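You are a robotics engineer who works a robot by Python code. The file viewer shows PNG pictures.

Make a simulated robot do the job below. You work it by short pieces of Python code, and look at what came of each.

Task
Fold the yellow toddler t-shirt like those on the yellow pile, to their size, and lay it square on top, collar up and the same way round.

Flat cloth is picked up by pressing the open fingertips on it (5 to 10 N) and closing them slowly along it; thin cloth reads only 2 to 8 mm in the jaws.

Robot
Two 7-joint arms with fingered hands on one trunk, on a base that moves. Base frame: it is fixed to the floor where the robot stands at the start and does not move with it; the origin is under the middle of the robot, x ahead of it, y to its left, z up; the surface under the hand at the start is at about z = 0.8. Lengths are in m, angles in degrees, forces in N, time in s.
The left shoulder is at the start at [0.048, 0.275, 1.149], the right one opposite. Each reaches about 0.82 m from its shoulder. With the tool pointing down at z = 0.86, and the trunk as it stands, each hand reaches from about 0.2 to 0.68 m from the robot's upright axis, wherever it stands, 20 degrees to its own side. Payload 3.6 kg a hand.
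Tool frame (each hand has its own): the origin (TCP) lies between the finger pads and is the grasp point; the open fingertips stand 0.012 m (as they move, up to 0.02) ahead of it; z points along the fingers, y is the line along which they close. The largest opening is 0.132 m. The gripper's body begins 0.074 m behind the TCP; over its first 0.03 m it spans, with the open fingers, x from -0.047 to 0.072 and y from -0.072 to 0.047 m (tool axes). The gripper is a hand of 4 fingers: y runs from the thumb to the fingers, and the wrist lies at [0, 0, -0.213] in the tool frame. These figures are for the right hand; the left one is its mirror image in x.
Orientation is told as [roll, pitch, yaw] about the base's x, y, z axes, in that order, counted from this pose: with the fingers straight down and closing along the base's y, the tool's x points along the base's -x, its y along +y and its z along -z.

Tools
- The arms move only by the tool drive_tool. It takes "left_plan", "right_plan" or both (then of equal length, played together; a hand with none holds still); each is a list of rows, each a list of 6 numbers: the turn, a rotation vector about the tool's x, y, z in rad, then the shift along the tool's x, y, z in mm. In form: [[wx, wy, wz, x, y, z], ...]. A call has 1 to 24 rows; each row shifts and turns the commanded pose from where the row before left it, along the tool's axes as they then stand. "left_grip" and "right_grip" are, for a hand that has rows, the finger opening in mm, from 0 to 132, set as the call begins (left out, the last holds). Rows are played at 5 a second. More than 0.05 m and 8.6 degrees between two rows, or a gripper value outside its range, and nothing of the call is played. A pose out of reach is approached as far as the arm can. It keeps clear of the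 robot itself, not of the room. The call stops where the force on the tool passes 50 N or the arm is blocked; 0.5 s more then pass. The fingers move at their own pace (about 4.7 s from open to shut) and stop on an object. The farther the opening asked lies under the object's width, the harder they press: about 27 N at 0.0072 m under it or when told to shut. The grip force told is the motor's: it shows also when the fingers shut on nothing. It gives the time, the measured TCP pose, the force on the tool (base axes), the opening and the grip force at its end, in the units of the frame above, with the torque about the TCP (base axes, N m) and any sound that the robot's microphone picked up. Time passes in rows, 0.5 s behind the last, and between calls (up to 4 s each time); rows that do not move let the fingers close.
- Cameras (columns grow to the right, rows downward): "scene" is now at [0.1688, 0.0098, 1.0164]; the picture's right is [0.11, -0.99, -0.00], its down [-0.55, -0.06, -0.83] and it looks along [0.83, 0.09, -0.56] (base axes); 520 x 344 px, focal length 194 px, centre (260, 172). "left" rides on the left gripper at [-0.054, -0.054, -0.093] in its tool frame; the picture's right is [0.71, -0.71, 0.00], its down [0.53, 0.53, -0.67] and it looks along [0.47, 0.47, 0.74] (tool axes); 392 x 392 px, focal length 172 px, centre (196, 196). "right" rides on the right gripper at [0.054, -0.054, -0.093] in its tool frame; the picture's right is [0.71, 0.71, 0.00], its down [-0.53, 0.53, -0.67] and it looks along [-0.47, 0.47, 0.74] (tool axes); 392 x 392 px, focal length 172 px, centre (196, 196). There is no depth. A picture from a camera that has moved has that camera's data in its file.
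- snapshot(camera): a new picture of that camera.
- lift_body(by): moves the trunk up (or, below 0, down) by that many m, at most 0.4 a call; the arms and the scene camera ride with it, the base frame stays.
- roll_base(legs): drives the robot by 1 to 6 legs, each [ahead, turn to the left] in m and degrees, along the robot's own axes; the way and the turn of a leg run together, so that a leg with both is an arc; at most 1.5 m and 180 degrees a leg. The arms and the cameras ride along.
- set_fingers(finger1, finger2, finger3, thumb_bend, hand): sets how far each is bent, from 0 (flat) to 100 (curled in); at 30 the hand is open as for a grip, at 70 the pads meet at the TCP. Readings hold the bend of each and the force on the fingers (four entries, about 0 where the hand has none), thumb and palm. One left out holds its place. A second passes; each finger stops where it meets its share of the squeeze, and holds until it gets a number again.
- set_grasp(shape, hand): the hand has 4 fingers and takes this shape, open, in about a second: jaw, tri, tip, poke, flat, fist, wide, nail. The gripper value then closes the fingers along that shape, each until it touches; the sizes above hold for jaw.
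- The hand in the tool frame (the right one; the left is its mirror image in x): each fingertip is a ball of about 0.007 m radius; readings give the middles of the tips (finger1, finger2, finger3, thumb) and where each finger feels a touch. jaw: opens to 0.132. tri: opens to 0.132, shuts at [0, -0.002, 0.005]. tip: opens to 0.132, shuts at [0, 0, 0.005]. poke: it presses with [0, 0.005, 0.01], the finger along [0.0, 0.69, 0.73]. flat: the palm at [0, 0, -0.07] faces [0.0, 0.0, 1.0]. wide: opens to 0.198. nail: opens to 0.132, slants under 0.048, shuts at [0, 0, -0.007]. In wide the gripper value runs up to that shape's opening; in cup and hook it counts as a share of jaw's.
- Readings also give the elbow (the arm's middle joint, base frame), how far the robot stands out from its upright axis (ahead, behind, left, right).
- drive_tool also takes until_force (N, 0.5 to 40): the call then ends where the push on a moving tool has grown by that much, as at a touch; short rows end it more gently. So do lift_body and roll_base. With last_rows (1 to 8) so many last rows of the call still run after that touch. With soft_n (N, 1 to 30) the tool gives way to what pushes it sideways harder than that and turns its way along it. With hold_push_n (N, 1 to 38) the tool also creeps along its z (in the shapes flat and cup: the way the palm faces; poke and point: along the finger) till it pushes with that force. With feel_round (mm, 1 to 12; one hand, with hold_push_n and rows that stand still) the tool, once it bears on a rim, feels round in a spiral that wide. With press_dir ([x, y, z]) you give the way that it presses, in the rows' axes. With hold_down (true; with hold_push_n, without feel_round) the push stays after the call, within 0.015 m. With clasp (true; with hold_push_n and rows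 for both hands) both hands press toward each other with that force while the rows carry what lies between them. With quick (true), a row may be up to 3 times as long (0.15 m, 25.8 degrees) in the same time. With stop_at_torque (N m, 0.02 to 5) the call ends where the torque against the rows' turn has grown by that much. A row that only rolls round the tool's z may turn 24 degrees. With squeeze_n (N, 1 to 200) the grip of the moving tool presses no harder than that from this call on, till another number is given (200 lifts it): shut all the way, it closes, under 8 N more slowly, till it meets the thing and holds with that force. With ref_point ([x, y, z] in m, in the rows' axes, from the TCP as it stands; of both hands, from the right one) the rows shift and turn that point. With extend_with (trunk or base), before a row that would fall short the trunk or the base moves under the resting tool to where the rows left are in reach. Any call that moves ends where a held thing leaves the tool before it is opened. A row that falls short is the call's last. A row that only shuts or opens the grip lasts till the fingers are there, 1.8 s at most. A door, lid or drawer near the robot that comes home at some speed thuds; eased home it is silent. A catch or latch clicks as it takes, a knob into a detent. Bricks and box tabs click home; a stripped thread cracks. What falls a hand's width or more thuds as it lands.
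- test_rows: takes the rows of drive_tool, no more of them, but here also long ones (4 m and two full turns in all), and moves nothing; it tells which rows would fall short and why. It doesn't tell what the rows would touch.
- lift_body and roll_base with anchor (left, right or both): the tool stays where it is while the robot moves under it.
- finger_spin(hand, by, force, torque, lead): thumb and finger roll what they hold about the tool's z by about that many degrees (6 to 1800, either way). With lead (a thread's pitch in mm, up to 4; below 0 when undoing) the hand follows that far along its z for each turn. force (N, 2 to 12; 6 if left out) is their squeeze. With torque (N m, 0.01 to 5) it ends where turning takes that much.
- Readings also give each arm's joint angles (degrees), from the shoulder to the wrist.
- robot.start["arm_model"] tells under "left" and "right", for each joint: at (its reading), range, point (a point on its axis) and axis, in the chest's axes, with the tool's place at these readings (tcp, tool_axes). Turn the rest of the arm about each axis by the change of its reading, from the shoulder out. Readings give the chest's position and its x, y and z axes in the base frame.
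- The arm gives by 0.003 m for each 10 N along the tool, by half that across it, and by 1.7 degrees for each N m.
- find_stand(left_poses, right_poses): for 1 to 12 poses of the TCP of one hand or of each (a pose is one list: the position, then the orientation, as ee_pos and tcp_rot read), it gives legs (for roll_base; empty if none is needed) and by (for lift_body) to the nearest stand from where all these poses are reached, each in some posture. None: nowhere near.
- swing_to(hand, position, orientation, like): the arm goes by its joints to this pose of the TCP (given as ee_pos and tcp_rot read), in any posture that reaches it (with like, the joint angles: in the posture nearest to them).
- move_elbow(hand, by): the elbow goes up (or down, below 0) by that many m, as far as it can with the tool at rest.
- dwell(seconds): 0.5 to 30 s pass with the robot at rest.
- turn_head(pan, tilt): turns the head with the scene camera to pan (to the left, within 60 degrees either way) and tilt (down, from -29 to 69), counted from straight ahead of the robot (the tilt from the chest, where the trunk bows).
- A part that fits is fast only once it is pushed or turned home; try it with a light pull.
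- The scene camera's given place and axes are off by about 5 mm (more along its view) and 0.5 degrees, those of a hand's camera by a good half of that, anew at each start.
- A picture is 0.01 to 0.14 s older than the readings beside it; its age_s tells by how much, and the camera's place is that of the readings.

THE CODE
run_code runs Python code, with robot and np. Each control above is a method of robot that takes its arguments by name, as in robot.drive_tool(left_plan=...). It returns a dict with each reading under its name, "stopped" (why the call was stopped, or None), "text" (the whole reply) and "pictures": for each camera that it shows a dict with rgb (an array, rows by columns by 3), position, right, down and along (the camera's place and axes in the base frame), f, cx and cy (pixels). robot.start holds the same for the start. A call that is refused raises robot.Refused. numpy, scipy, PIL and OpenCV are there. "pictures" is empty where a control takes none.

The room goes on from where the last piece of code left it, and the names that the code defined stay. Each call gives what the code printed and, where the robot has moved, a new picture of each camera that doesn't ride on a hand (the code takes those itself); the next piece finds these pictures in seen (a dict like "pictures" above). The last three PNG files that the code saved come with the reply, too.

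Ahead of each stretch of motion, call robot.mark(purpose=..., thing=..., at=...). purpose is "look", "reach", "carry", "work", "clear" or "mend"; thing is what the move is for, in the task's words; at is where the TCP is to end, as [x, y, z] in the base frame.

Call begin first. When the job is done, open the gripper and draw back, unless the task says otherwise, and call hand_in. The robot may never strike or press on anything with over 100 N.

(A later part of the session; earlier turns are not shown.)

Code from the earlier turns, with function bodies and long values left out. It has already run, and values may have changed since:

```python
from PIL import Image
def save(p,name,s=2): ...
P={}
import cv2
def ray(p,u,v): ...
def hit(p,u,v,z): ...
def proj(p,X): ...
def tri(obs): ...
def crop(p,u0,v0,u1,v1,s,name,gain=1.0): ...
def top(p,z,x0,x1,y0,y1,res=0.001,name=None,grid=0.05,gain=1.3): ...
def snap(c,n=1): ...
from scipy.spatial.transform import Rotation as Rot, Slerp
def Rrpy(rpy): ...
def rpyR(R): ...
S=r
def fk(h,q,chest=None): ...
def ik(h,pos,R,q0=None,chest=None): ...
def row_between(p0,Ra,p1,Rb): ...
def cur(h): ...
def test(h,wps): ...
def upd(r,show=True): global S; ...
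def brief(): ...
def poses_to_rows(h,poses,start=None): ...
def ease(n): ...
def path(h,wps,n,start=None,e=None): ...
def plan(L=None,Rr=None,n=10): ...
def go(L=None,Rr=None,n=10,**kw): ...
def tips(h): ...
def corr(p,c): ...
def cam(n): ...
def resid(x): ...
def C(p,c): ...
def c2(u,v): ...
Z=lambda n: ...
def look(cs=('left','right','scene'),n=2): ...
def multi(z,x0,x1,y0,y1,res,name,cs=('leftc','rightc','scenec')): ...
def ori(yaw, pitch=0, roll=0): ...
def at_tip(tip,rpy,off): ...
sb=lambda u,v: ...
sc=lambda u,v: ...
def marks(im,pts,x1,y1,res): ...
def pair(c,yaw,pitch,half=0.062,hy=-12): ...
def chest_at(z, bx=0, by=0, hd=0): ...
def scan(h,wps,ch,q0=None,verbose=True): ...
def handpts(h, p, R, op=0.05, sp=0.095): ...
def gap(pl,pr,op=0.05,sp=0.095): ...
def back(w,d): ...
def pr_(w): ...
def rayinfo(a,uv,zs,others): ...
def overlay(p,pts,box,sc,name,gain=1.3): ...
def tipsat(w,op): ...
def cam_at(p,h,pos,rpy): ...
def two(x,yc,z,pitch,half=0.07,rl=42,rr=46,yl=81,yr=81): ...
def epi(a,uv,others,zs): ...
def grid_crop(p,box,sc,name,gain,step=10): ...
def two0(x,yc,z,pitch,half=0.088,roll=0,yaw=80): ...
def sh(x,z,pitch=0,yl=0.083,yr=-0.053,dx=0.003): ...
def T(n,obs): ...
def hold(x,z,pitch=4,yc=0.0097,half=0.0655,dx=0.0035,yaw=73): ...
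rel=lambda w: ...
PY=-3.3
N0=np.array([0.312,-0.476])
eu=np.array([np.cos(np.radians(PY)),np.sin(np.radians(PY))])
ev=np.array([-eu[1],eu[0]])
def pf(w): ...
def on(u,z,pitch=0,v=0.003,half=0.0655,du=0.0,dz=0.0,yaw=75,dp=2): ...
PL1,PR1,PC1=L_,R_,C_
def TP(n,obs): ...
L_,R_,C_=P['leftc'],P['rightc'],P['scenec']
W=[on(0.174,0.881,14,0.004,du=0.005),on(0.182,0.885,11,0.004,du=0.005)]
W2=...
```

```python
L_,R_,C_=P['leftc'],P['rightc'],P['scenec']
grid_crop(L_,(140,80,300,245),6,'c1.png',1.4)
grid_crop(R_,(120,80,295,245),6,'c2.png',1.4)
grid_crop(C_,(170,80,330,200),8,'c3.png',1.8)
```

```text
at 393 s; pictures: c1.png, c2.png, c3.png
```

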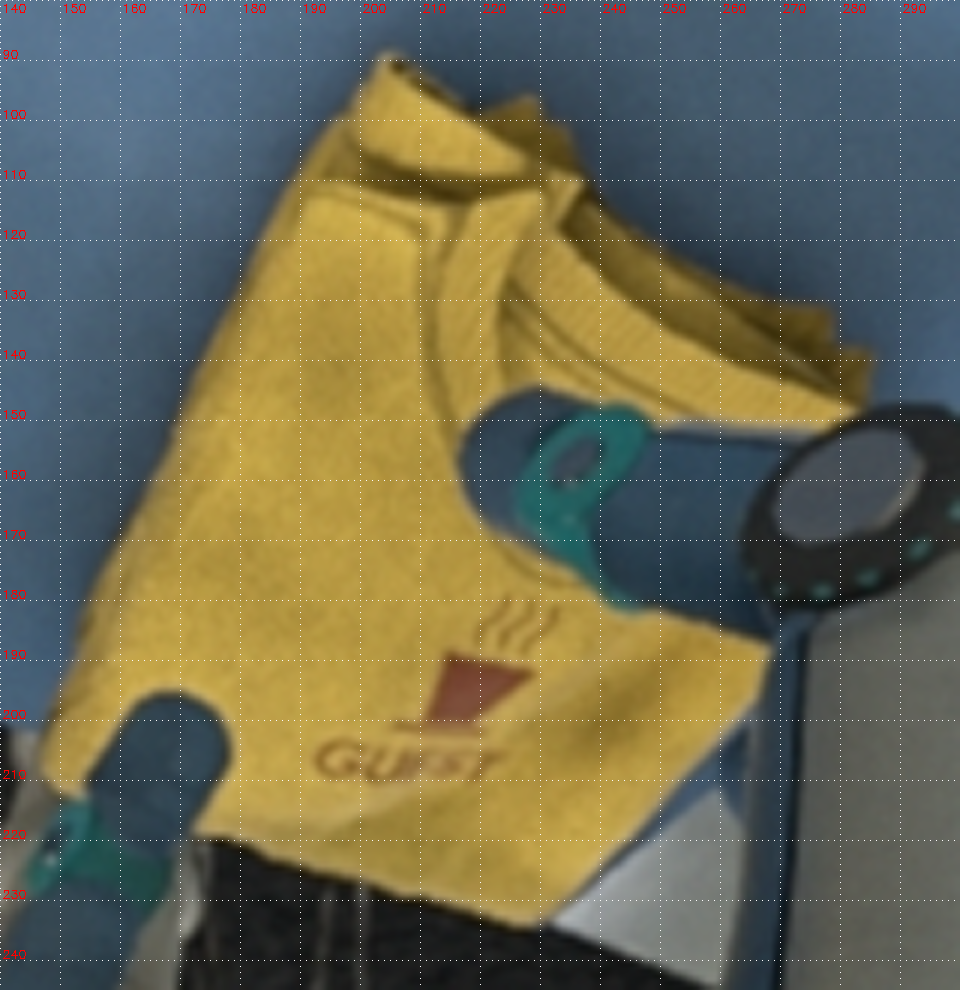

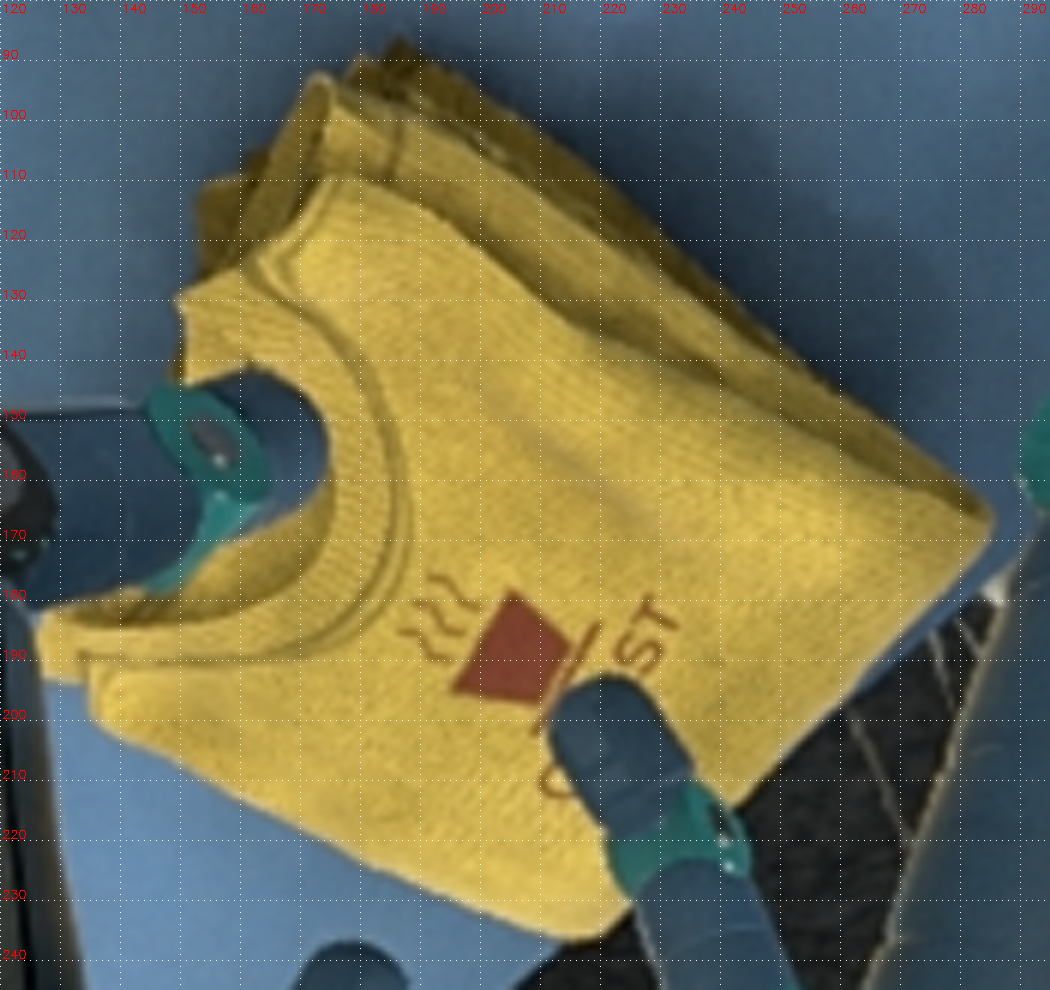

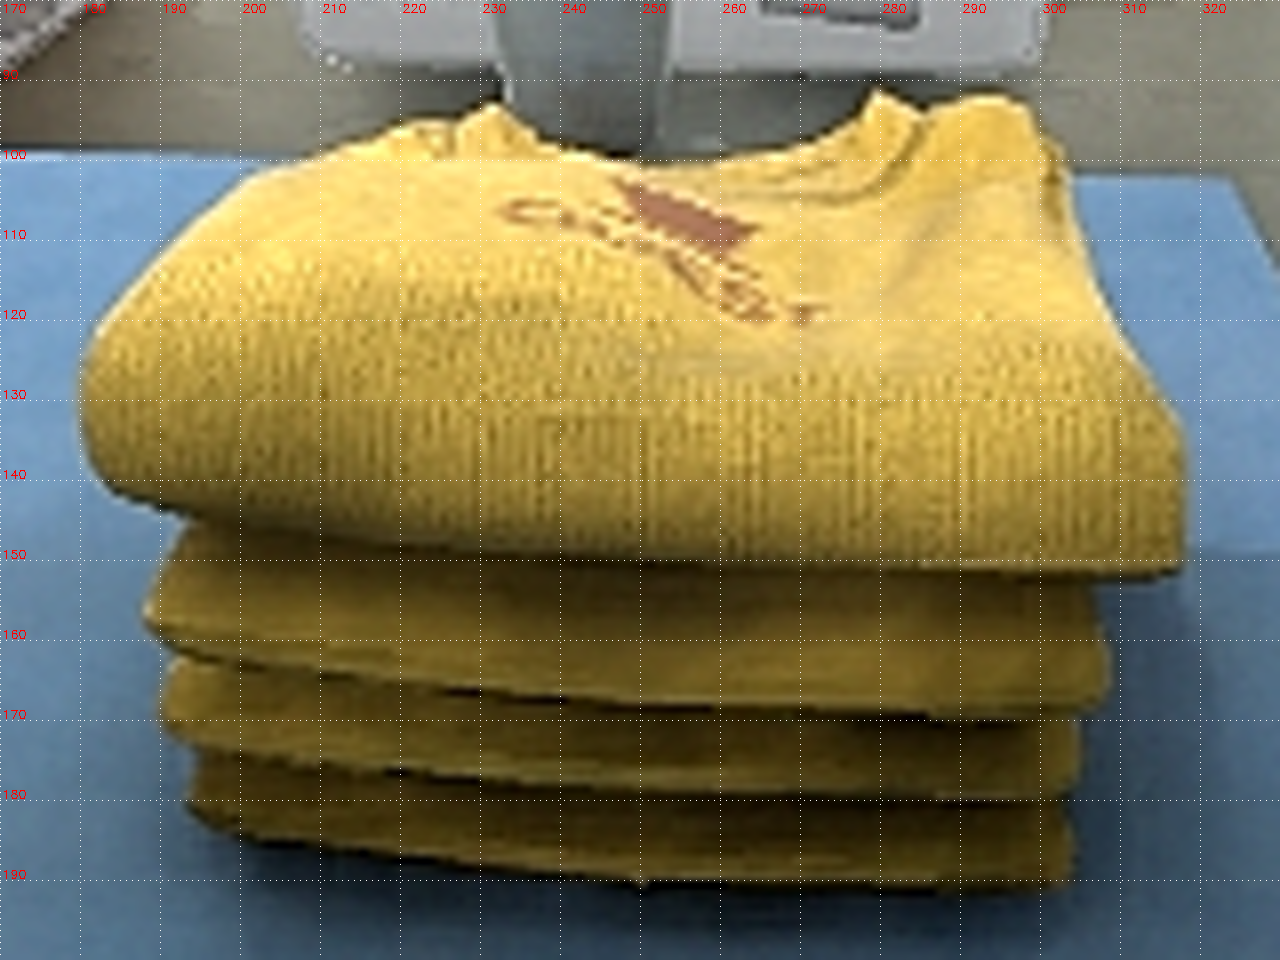

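```python
TP('foldL',[(L_,147,208),(R_,219,236),(C_,180,130)])
TP('foldR',[(L_,229,234),(R_,285,167),(C_,318,142)])
TP('collarL',[(L_,236.5,110),(R_,126.5,183),(C_,231.5,93)])
TP('collarR',[(R_,149,130),(C_,279.5,91.5)])
TP('shoulderR',[(R_,175,110),(C_,297,93)])
TP('shoulderL',[(L_,192,110),(R_,135,199)])
TP('G',[(L_,196,206.5),(R_,213,210),(C_,236,106.5)])
TP('T',[(L_,221,207),(R_,229,183),(C_,271,119)])
TP('cupTL',[(L_,214,188.5),(R_,195,195),(C_,246.5,102)])
TP('cupTR',[(L_,229,192),(R_,205.5,178),(C_,264.5,108.5)])
for z in (0.862,0.87,0.878): print(z,'hemL',pf(hit(L_,204,89,z)),'hemR',pf(hit(R_,173.5,92.5,z)))
# pile before/after in the head camera
a=PC1['rgb'][150:200,170:330];b=C_['rgb'][150:200,170:330]
im=np.vstack([a,b]).astype(float)*2.2
Image.fromarray(cv2.resize(np.clip(im,0,255).astype(np.uint8),None,fx=7,fy=7,interpolation=cv2.INTER_CUBIC)).save('c1.png')
print(PC1['position'],C_['position'])
```

```text
foldL [ 0.32  -0.394  0.898] pile [0.004 0.082 0.898] [array([1. , 1.7]), array([-1.6,  0.4]), array([-0.,  2.])]
foldR [ 0.313 -0.561  0.887] pile [ 0.006 -0.085  0.887] [array([1.7, 0.2]), array([-1.7,  2.6]), array([0.9, 2.1])]
collarL [ 0.506 -0.434  0.89 ] pile [0.191 0.053 0.89 ] [array([-1.4, -1.3]), array([0.1, 0.9]), array([1.4, 0. ])]
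collarR [ 0.501 -0.527  0.893] pile [ 0.191 -0.04   0.893] [array([-1. ,  1.6]), array([1. , 0.6])]
shoulderR [ 0.483 -0.56   0.895] pile [ 0.175 -0.074  0.895] [array([-2.3,  3.2]), array([2.1, 0.8])]
shoulderL [ 0.484 -0.395  0.877] pile [0.167 0.091 0.877] [array([ 1.7, -2.5]), array([1.5, 1.1])]
G [ 0.371 -0.458  0.908] pile [0.058 0.022 0.908] [array([1.4, 0.3]), array([-0.8,  2. ]), array([0.5, 2. ])]
T [ 0.371 -0.505  0.89 ] pile [ 0.061 -0.025  0.89 ] [array([1.6, 1.3]), array([-1.3,  1.2]), array([-0.4,  2. ])]
cupTL [ 0.409 -0.468  0.902] pile [0.096 0.014 0.902] [array([2. , 0.7]), array([-0.8,  1.7]), array([-0.3,  1.9])]
cupTR [ 0.406 -0.496  0.892] pile [ 0.095 -0.015  0.892] [array([1.8, 0.7]), array([-1.1,  2. ]), array([0.1, 2. ])]
0.862 hemL [0.186 0.088 0.862] hemR [ 0.183 -0.086  0.862]
0.87 hemL [0.187 0.089 0.87 ] hemR [ 0.183 -0.087  0.87 ]
0.878 hemL [0.188 0.09  0.878] hemR [ 0.183 -0.089  0.878]
[ 0.10975741 -0.49441694  1.00523233] [ 0.10975761 -0.4942131   1.00423201]
at 393 s; pictures: c1.png
```

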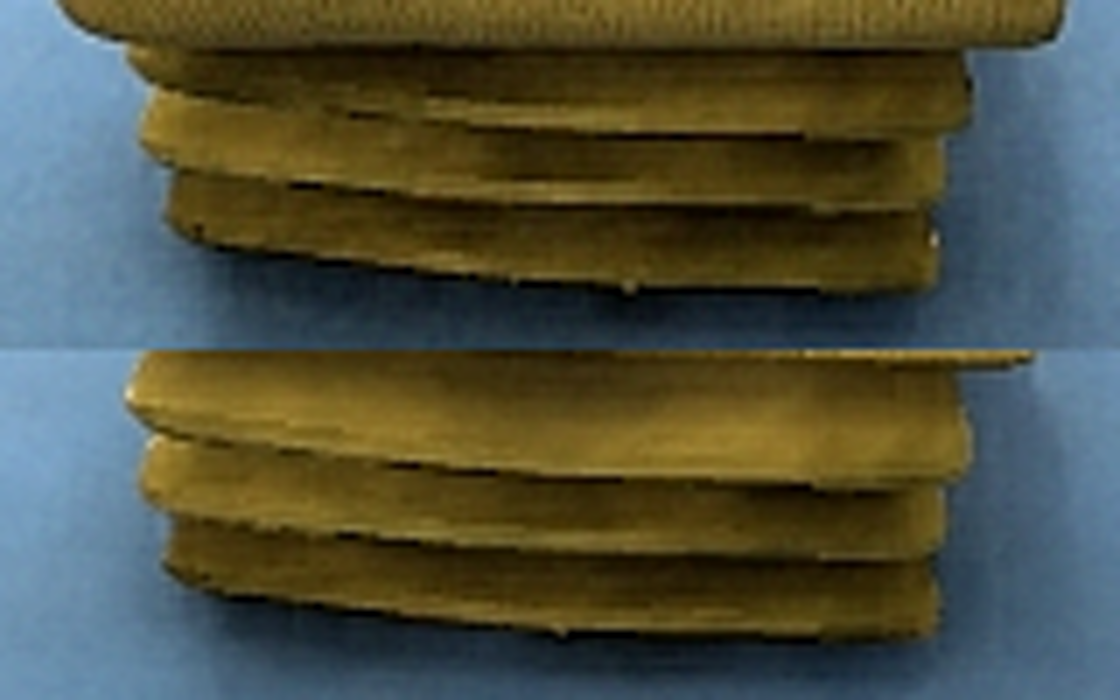

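```python
def pp(u,v,z,yaw,pitch=0,roll=0):
    xy=N0+eu*u+ev*v
    R=Rot.from_euler('z',PY,degrees=True).as_matrix()@Rrpy(ori(yaw,pitch,roll))
    return list(xy)+[z]+list(rpyR(R))
Lw=[pp(0.10,0.075,0.985,62),pp(0.05,0.046,0.955,47),pp(0.045,0.043,0.935,45)]
Rw=[pp(0.155,-0.14,1.0,75),pp(0.16,-0.18,1.0,75)]
print([round(gap(a,b,0.043),3) for a,b in zip(path('left',Lw,10),path('right',Rw,10))])
print(robot.test_rows(**plan(Lw,Rw,10))['text'][:60])
print(test('left',Lw+[pp(0.045,0.043,0.88,45)])[:60])
scan('left',Lw+[pp(0.045,0.043,0.88,45)],chest_at(1.114,*S['robot x, y, heading']))
print(S['left_bend'],S['left_fingertips'])
```

```text
[np.float64(0.03), np.float64(0.042), np.float64(0.05), np.float64(0.061), np.float64(0.074), np.float64(0.085), np.float64(0.097), np.float64(0.108), np.float64(0.117), np.float64(0.12)]
every row is in reach
left fingertips at the last pose, as n
every row is in reach
left fingertips at the last pose, as n
   [ 0.416 -0.407  0.985] e 0.0 [ 120.   43. -108.   96.  -58.   67.   35.] elbow [ 0.29 -0.17  1.3 ]
   [ 0.365 -0.433  0.955] e 0.0 [ 119.   40. -107.  106.  -63.   62.   33.] elbow [ 0.29 -0.18  1.29]
   [ 0.359 -0.436  0.935] e 0.0 [ 118.   38. -108.  107.  -65.   59.   33.] elbow [ 0.3  -0.19  1.28]
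   [ 0.359 -0.436  0.88 ] e 0.0 [ 113.   34. -111.  106.  -71.   54.   36.] elbow [ 0.31 -0.2   1.25]
[5.0, 57.0, 6.0, 57.0] [[-0.0963, -0.0003, -0.0089], [-0.0004, 0.0277, 0.0045], [0.095, 0.0005, -0.0084], [-0.0003, -0.0278, 0.004]]
at 393 s; pictures: scene
```

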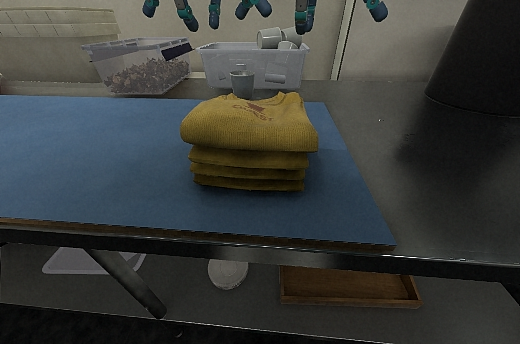

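```python
robot.mark(purpose='reach',thing='puffy fold of the yellow t-shirt on the pile',at=Lw[-1][:3])
upd(robot.set_fingers(finger1=55,finger2=55,finger3=55,thumb_bend=55,hand='left'))
go(Lw,Rw,n=10)
print(S['left_bend'],[pf(t) for t in tips('left')])
look(('right','scene'))
```

```text
t 394.4 stopped None
  left [0.4687, -0.405, 0.9993] [-0.1, -0.3, 71.7] F [-0.5, -0.3, -0.4] open 0.0564 gf 0.0 ff [0.1, 0.0, 0.0, 0.0, 0.0, 0.0] q [119.0, 39.5, -109.5, 81.8, -54.4, 71.7, 37.8]
  right [0.4545, -0.5551, 0.9996] [0.0, 0.1, 71.8] F [0.0, 0.0, 0.1] open 0.0432 gf 0.0 ff [0.1, 0.0, 0.1, 0.0, 0.1, 0.0] q [99.8, 27.5, -73.2, 72.4, 99.1, -94.0, -99.2]
t 396.9 stopped None
  left [0.3589, -0.436, 0.9347] [-0.1, 0.2, 41.8] F [-0.9, -0.4, -0.4] open 0.0368 gf 0.1 ff [0.1, 0.0, 0.0, 0.0, 0.0, 0.0] q [118.1, 39.3, -108.1, 107.2, -65.3, 59.2, 32.9]
  right [0.4616, -0.6651, 1.0006] [-0.2, 0.0, 71.5] F [-0.2, 0.0, 0.1] open 0.0432 gf 0.0 ff [0.1, 0.0, 0.1, 0.0, 0.0, 0.0] q [94.0, 43.4, -71.0, 82.5, 98.0, -95.1, -105.5]
[48.0, 55.0, 33.0, 55.0] [array([0.074, 0.072, 0.925]), array([0.023, 0.064, 0.929]), array([-0.   , -0.003,  0.924]), array([0.066, 0.021, 0.929])]
at 397 s; pictures: scene, right.png, scene.png
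```

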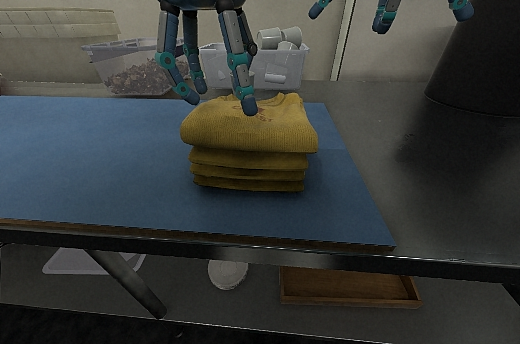

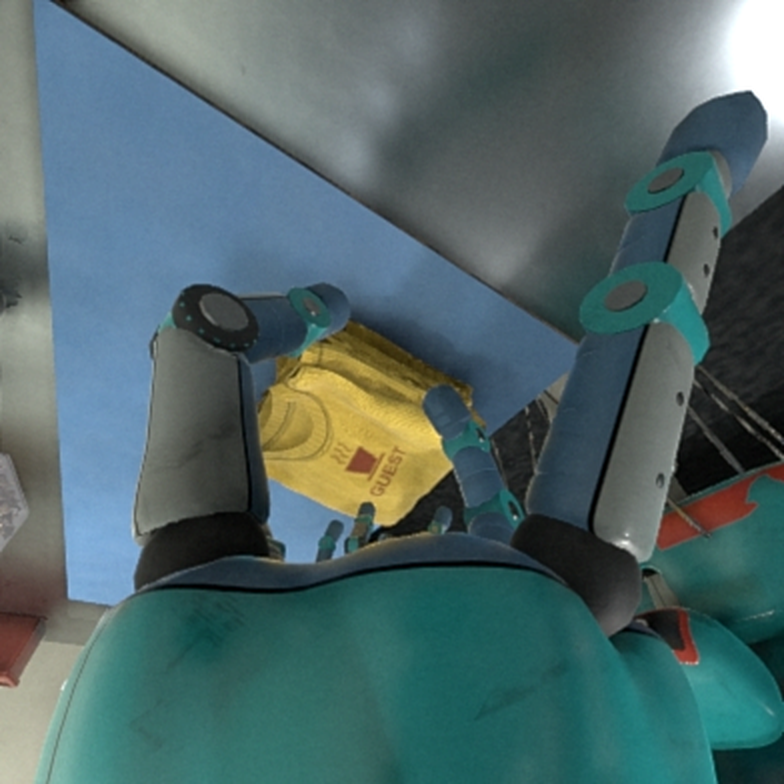

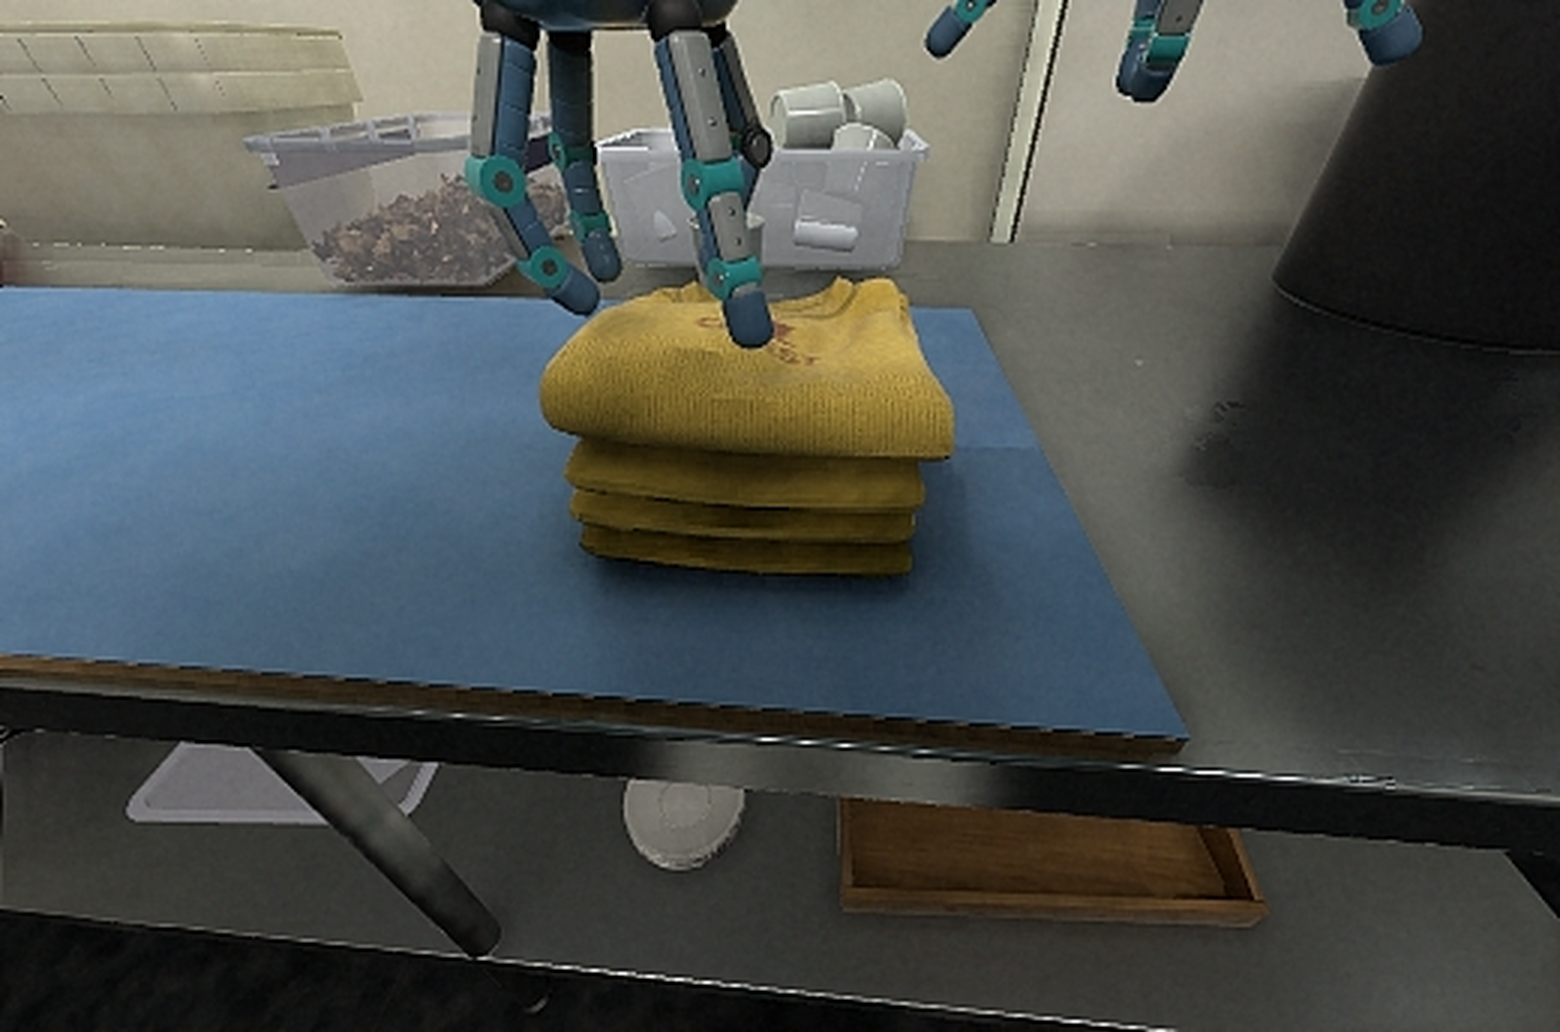

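```python
upd(robot.set_fingers(finger1=55,finger3=55,hand='left'))
print(S['left_bend'],[pf(t) for t in tips('left')])
```

```text
t 397.8 stopped None
  left [0.3593, -0.4357, 0.9349] [-0.1, 0.2, 41.8] F [-0.6, -0.6, -0.3] open 0.03 gf 0.1 ff [0.0, 0.0, 0.1, 0.0, 0.0, 0.0] q [118.1, 39.4, -108.1, 107.2, -65.3, 59.2, 32.9]
  right [0.4617, -0.6647, 1.0007] [-0.2, 0.0, 71.5] F [-0.1, 0.1, 0.0] open 0.0432 gf 0.0 ff [0.0, 0.0, 0.0, 0.0, 0.1, 0.0] q [94.1, 43.3, -71.0, 82.4, 98.0, -95.1, -105.6]
[54.0, 55.0, 33.0, 55.0] [array([0.068, 0.066, 0.929]), array([0.023, 0.065, 0.93 ]), array([ 0.   , -0.003,  0.925]), array([0.067, 0.021, 0.929])]
at 398 s; pictures: scene
```

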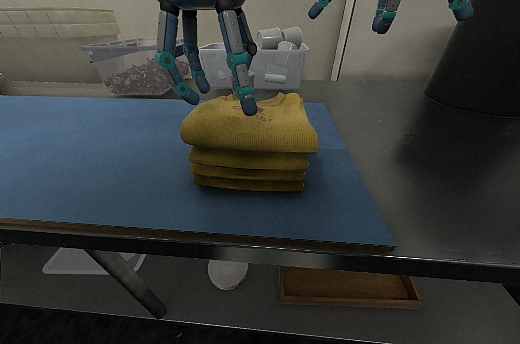

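```python
robot.mark(purpose='work',thing='puffy fold of the yellow t-shirt (pat flat)',at=pp(0.051,0.042,0.885,66)[:3])
go([pp(0.051,0.042,0.933,66)],None,n=4)
print([pf(t) for t in tips('left')])
go([pp(0.051,0.042,0.878,66)],None,n=12,until_force=7)
print([pf(t) for t in tips('left')])
look()
```

```text
t 399.0 stopped None
  left [0.3656, -0.4371, 0.9332] [0.1, 0.2, 62.7] F [-0.7, -0.4, -0.1] open 0.0296 gf 0.0 ff [0.0, 0.0, 0.0, 0.0, 0.1, 0.0] q [119.6, 38.1, -110.6, 105.5, -62.9, 57.6, 51.5]
  right [0.4617, -0.6647, 1.0006] [-0.2, 0.0, 71.5] F [-0.1, 0.2, -0.1] open 0.0432 gf 0.0 ff [0.0, 0.1, 0.0, 0.0, 0.0, 0.1] q [94.1, 43.3, -71.0, 82.4, 98.0, -95.1, -105.6]
[array([0.064, 0.071, 0.928]), array([0.023, 0.054, 0.928]), array([ 0.026, -0.017,  0.923]), array([0.08 , 0.029, 0.927])]
t 401.9 stopped None
  left [0.3653, -0.4371, 0.8794] [-0.3, 0.0, 62.5] F [-0.8, -0.2, 2.4] open 0.0292 gf 0.1 ff [0.0, 0.1, 0.0, 0.1, 0.0, 0.0] q [116.0, 33.9, -115.1, 105.3, -68.1, 50.9, 54.6]
  right [0.4615, -0.6647, 1.0007] [-0.2, 0.0, 71.5] F [-0.1, 0.0, 0.0] open 0.0432 gf 0.0 ff [0.0, 0.0, 0.0, 0.0, 0.0, 0.1] q [94.1, 43.4, -71.0, 82.4, 98.1, -95.2, -105.6]
[array([0.064, 0.071, 0.875]), array([0.023, 0.055, 0.874]), array([ 0.024, -0.017,  0.869]), array([0.079, 0.029, 0.874])]
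at 402 s; pictures: scene, left.png, right.png, scene.png
```

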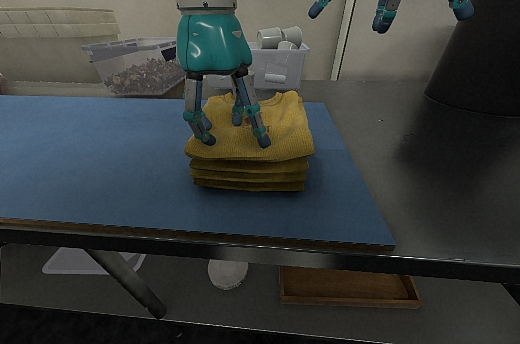

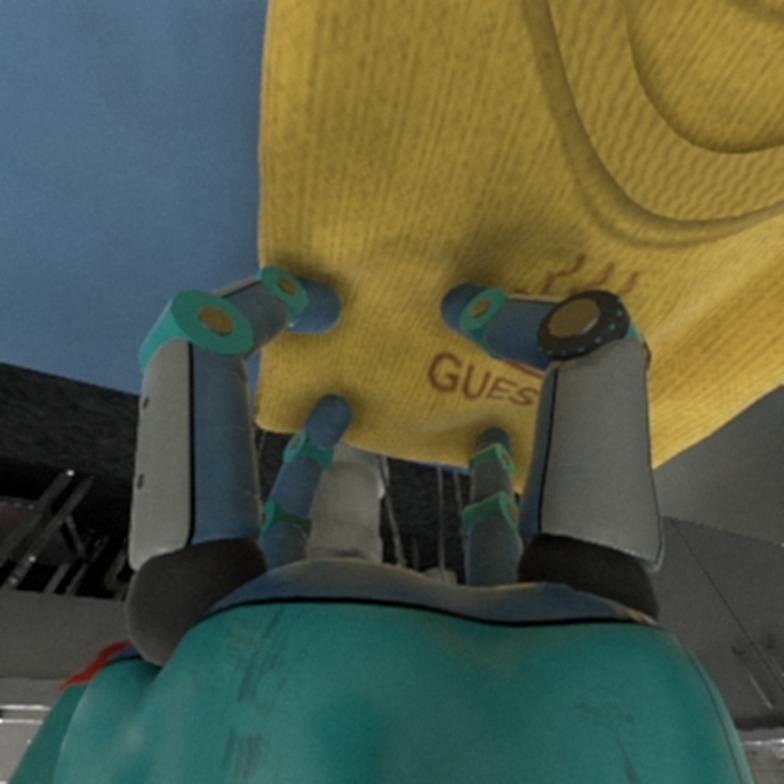

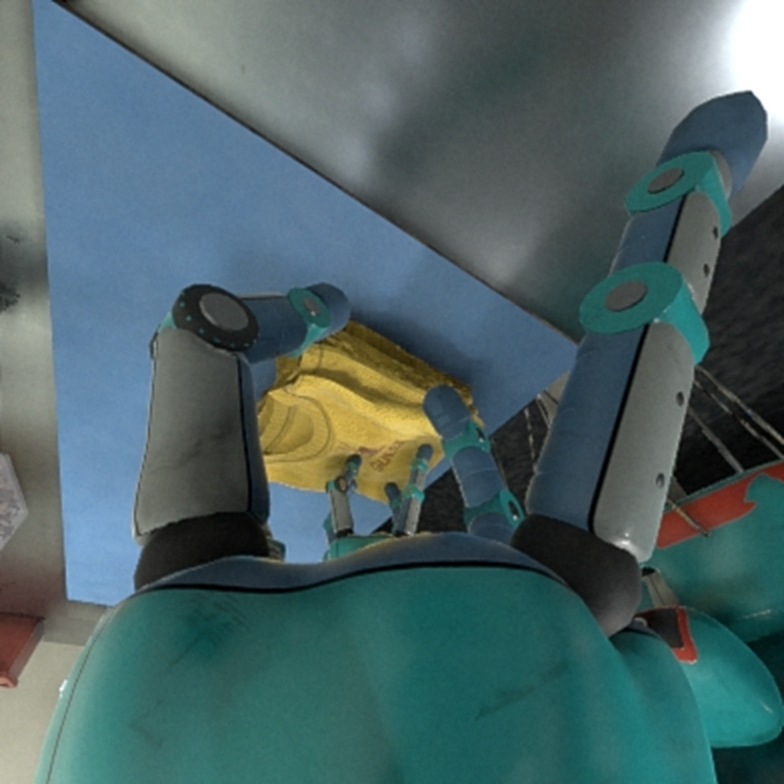

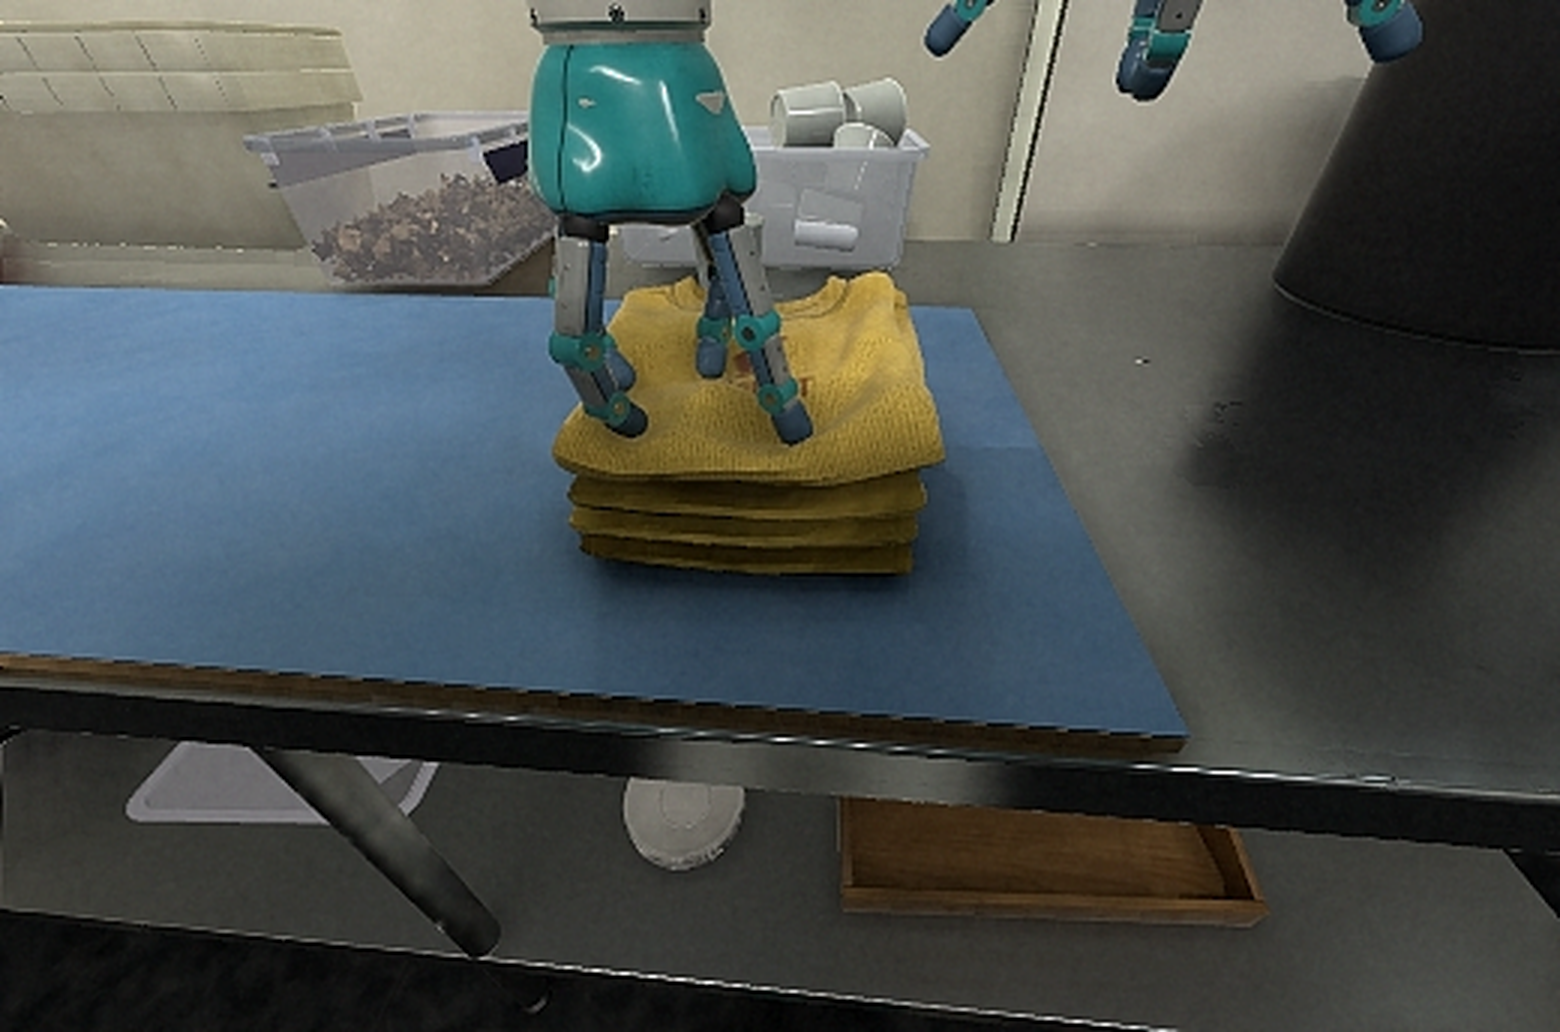

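```python
upd(robot.drive_tool(left_plan=Z(11),hold_push_n=6))
look(('scene',))
import shutil; shutil.copy('scene.png','pressed.png')
robot.mark(purpose='clear',thing='yellow t-shirt on the pile',at=pp(0.09,0.09,1.0,66)[:3])
go([pp(0.051,0.042,0.925,66),pp(0.06,0.055,0.965,66),pp(0.09,0.09,1.0,68)],None,n=12)
look(n=4)
```

```text
t 404.3 stopped None
  left [0.3651, -0.4375, 0.8707] [-0.3, 0.0, 62.5] F [-0.6, -0.4, 2.8] open 0.0292 gf 0.0 ff [0.1, 0.0, 0.1, 0.0, 0.0, 0.1] q [115.2, 33.2, -115.6, 105.0, -69.0, 50.1, 55.0]
  right [0.4615, -0.6647, 1.0007] [-0.2, 0.0, 71.5] F [-0.1, 0.1, 0.0] open 0.0432 gf 0.1 ff [0.1, 0.0, 0.1, 0.0, 0.0, 0.1] q [94.1, 43.4, -71.0, 82.4, 98.1, -95.2, -105.6]
t 405.7 stopped stopped in row 5 (left hand): the held thing left the tool; the commanded pose is now the measured one
  left [0.3652, -0.437, 0.9168] [0.0, -0.4, 62.5] F [-0.5, -0.5, -0.5] open 0.0292 gf 0.1 ff [0.0, 0.0, 0.1, 0.0, 0.0, 0.0] q [119.0, 36.5, -112.3, 105.6, -64.5, 55.5, 52.6]
  right [0.4615, -0.6647, 1.0008] [-0.2, 0.0, 71.5] F [-0.1, 0.0, 0.0] open 0.0432 gf 0.0 ff [0.0, 0.1, 0.0, 0.0, 0.0, 0.0] q [94.1, 43.4, -71.0, 82.4, 98.1, -95.2, -105.6]
at 406 s; pictures: scene, left.png, right.png, scene.png
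```

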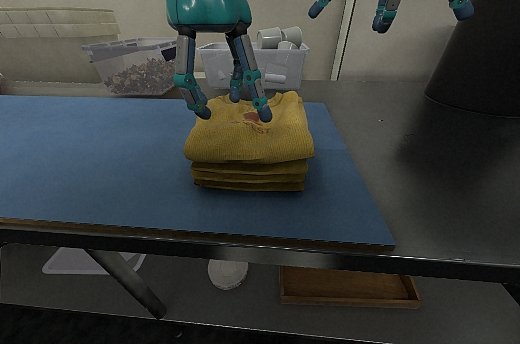

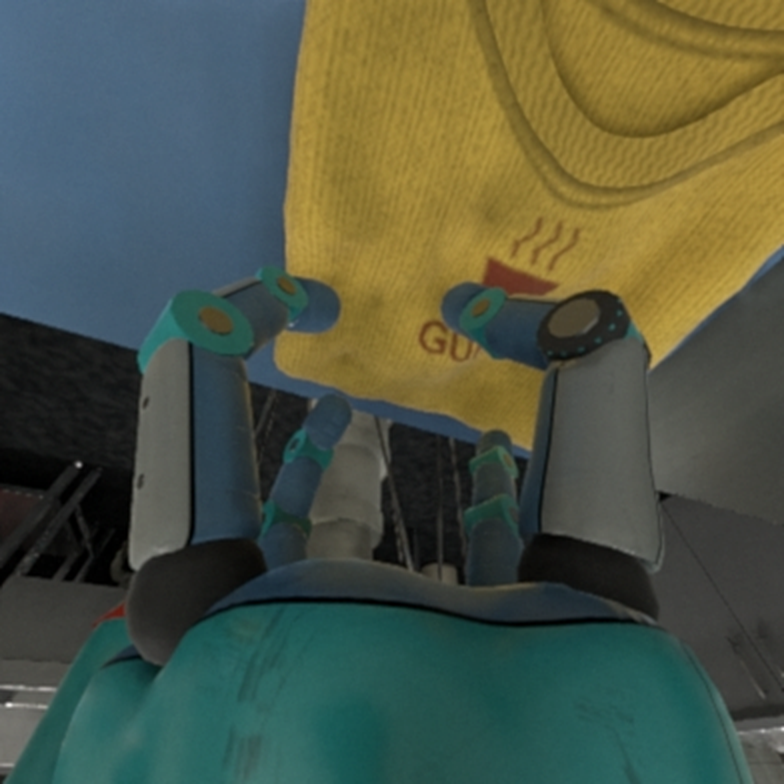

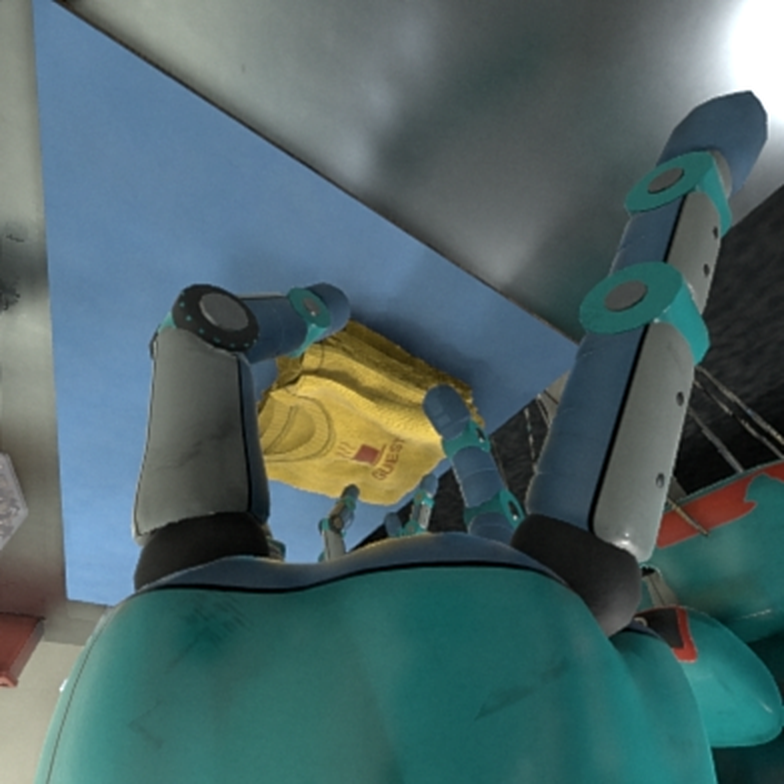

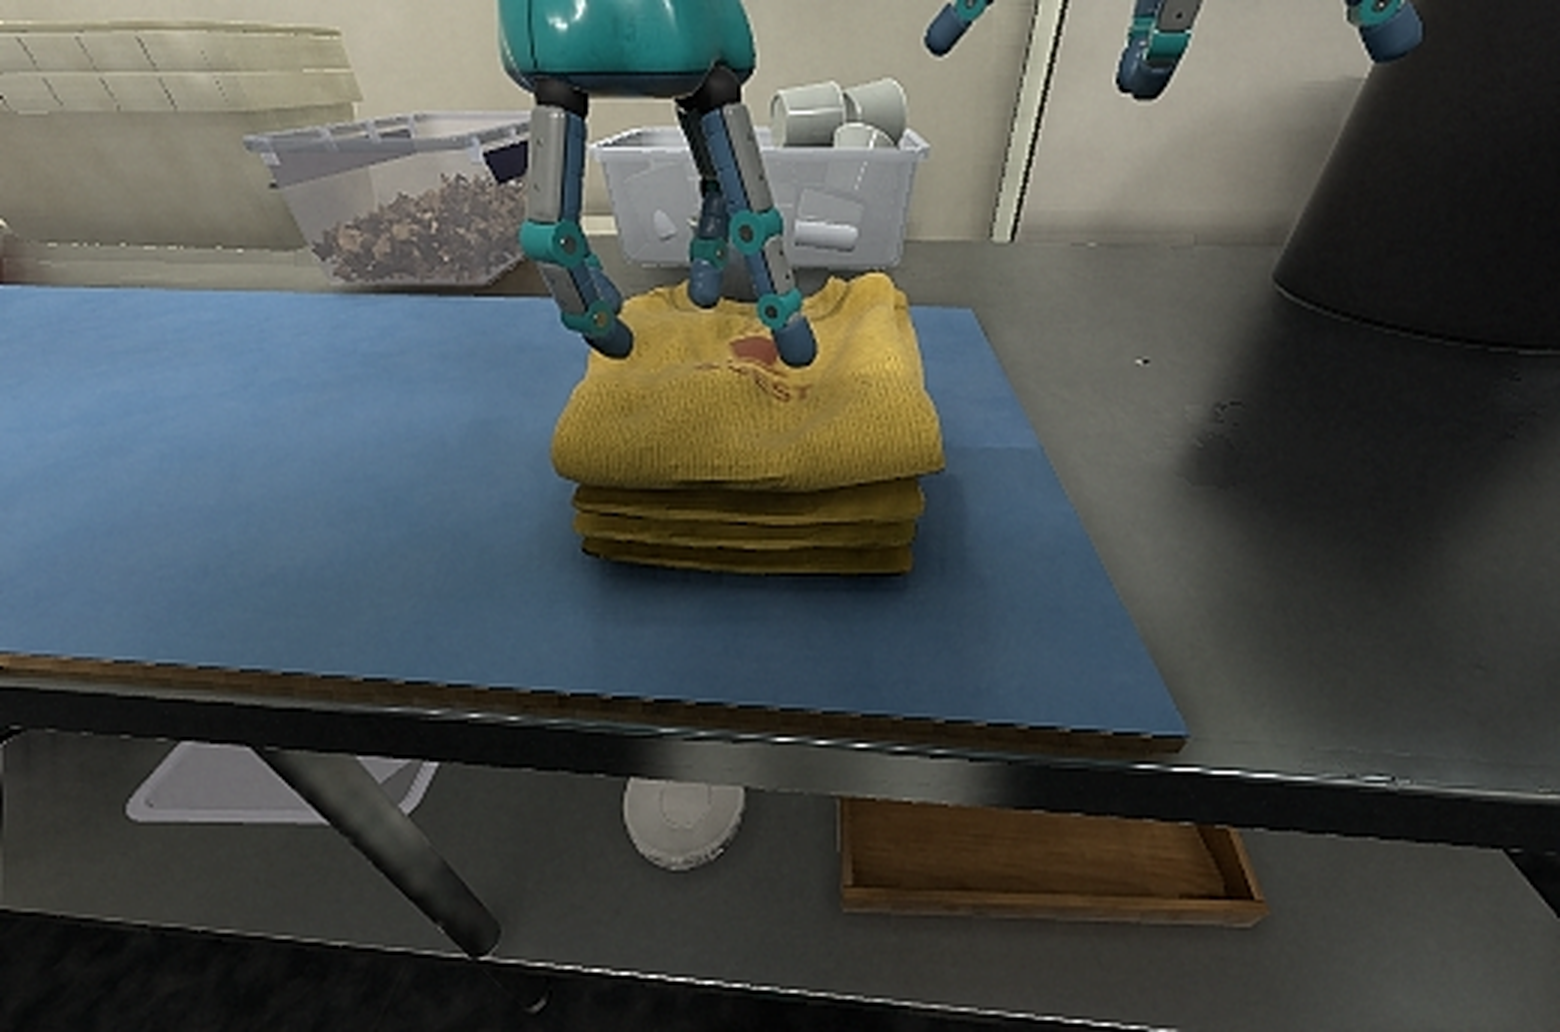

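```python
robot.mark(purpose='clear',thing='yellow t-shirt on the pile',at=pp(0.07,0.13,1.03,72)[:3])
go([pp(0.052,0.05,0.96,66),pp(0.06,0.09,1.005,69),pp(0.07,0.13,1.03,72)],[pp(0.12,-0.175,1.02,75),pp(0.07,-0.17,1.03,75)],n=14,left_grip=100,right_grip=100)
look(n=4)
```

```text
t 408.9 stopped None
  left [0.3894, -0.3502, 1.03] [0.2, -0.1, 68.5] F [-0.7, -0.6, 0.2] open 0.0996 gf 0.0 ff [0.0, 0.1, 0.0, 0.1, 0.0, 0.0] q [126.4, 55.6, -110.3, 106.0, -55.8, 70.3, 42.3]
  right [0.3716, -0.6503, 1.0299] [-0.1, -0.1, 71.5] F [0.0, 0.2, 0.1] open 0.0992 gf 0.1 ff [0.0, 0.0, 0.0, 0.1, 0.0, 0.0] q [95.3, 49.8, -66.3, 104.1, 103.6, -97.1, -88.8]
at 409 s; pictures: scene, left.png, right.png, scene.png
```

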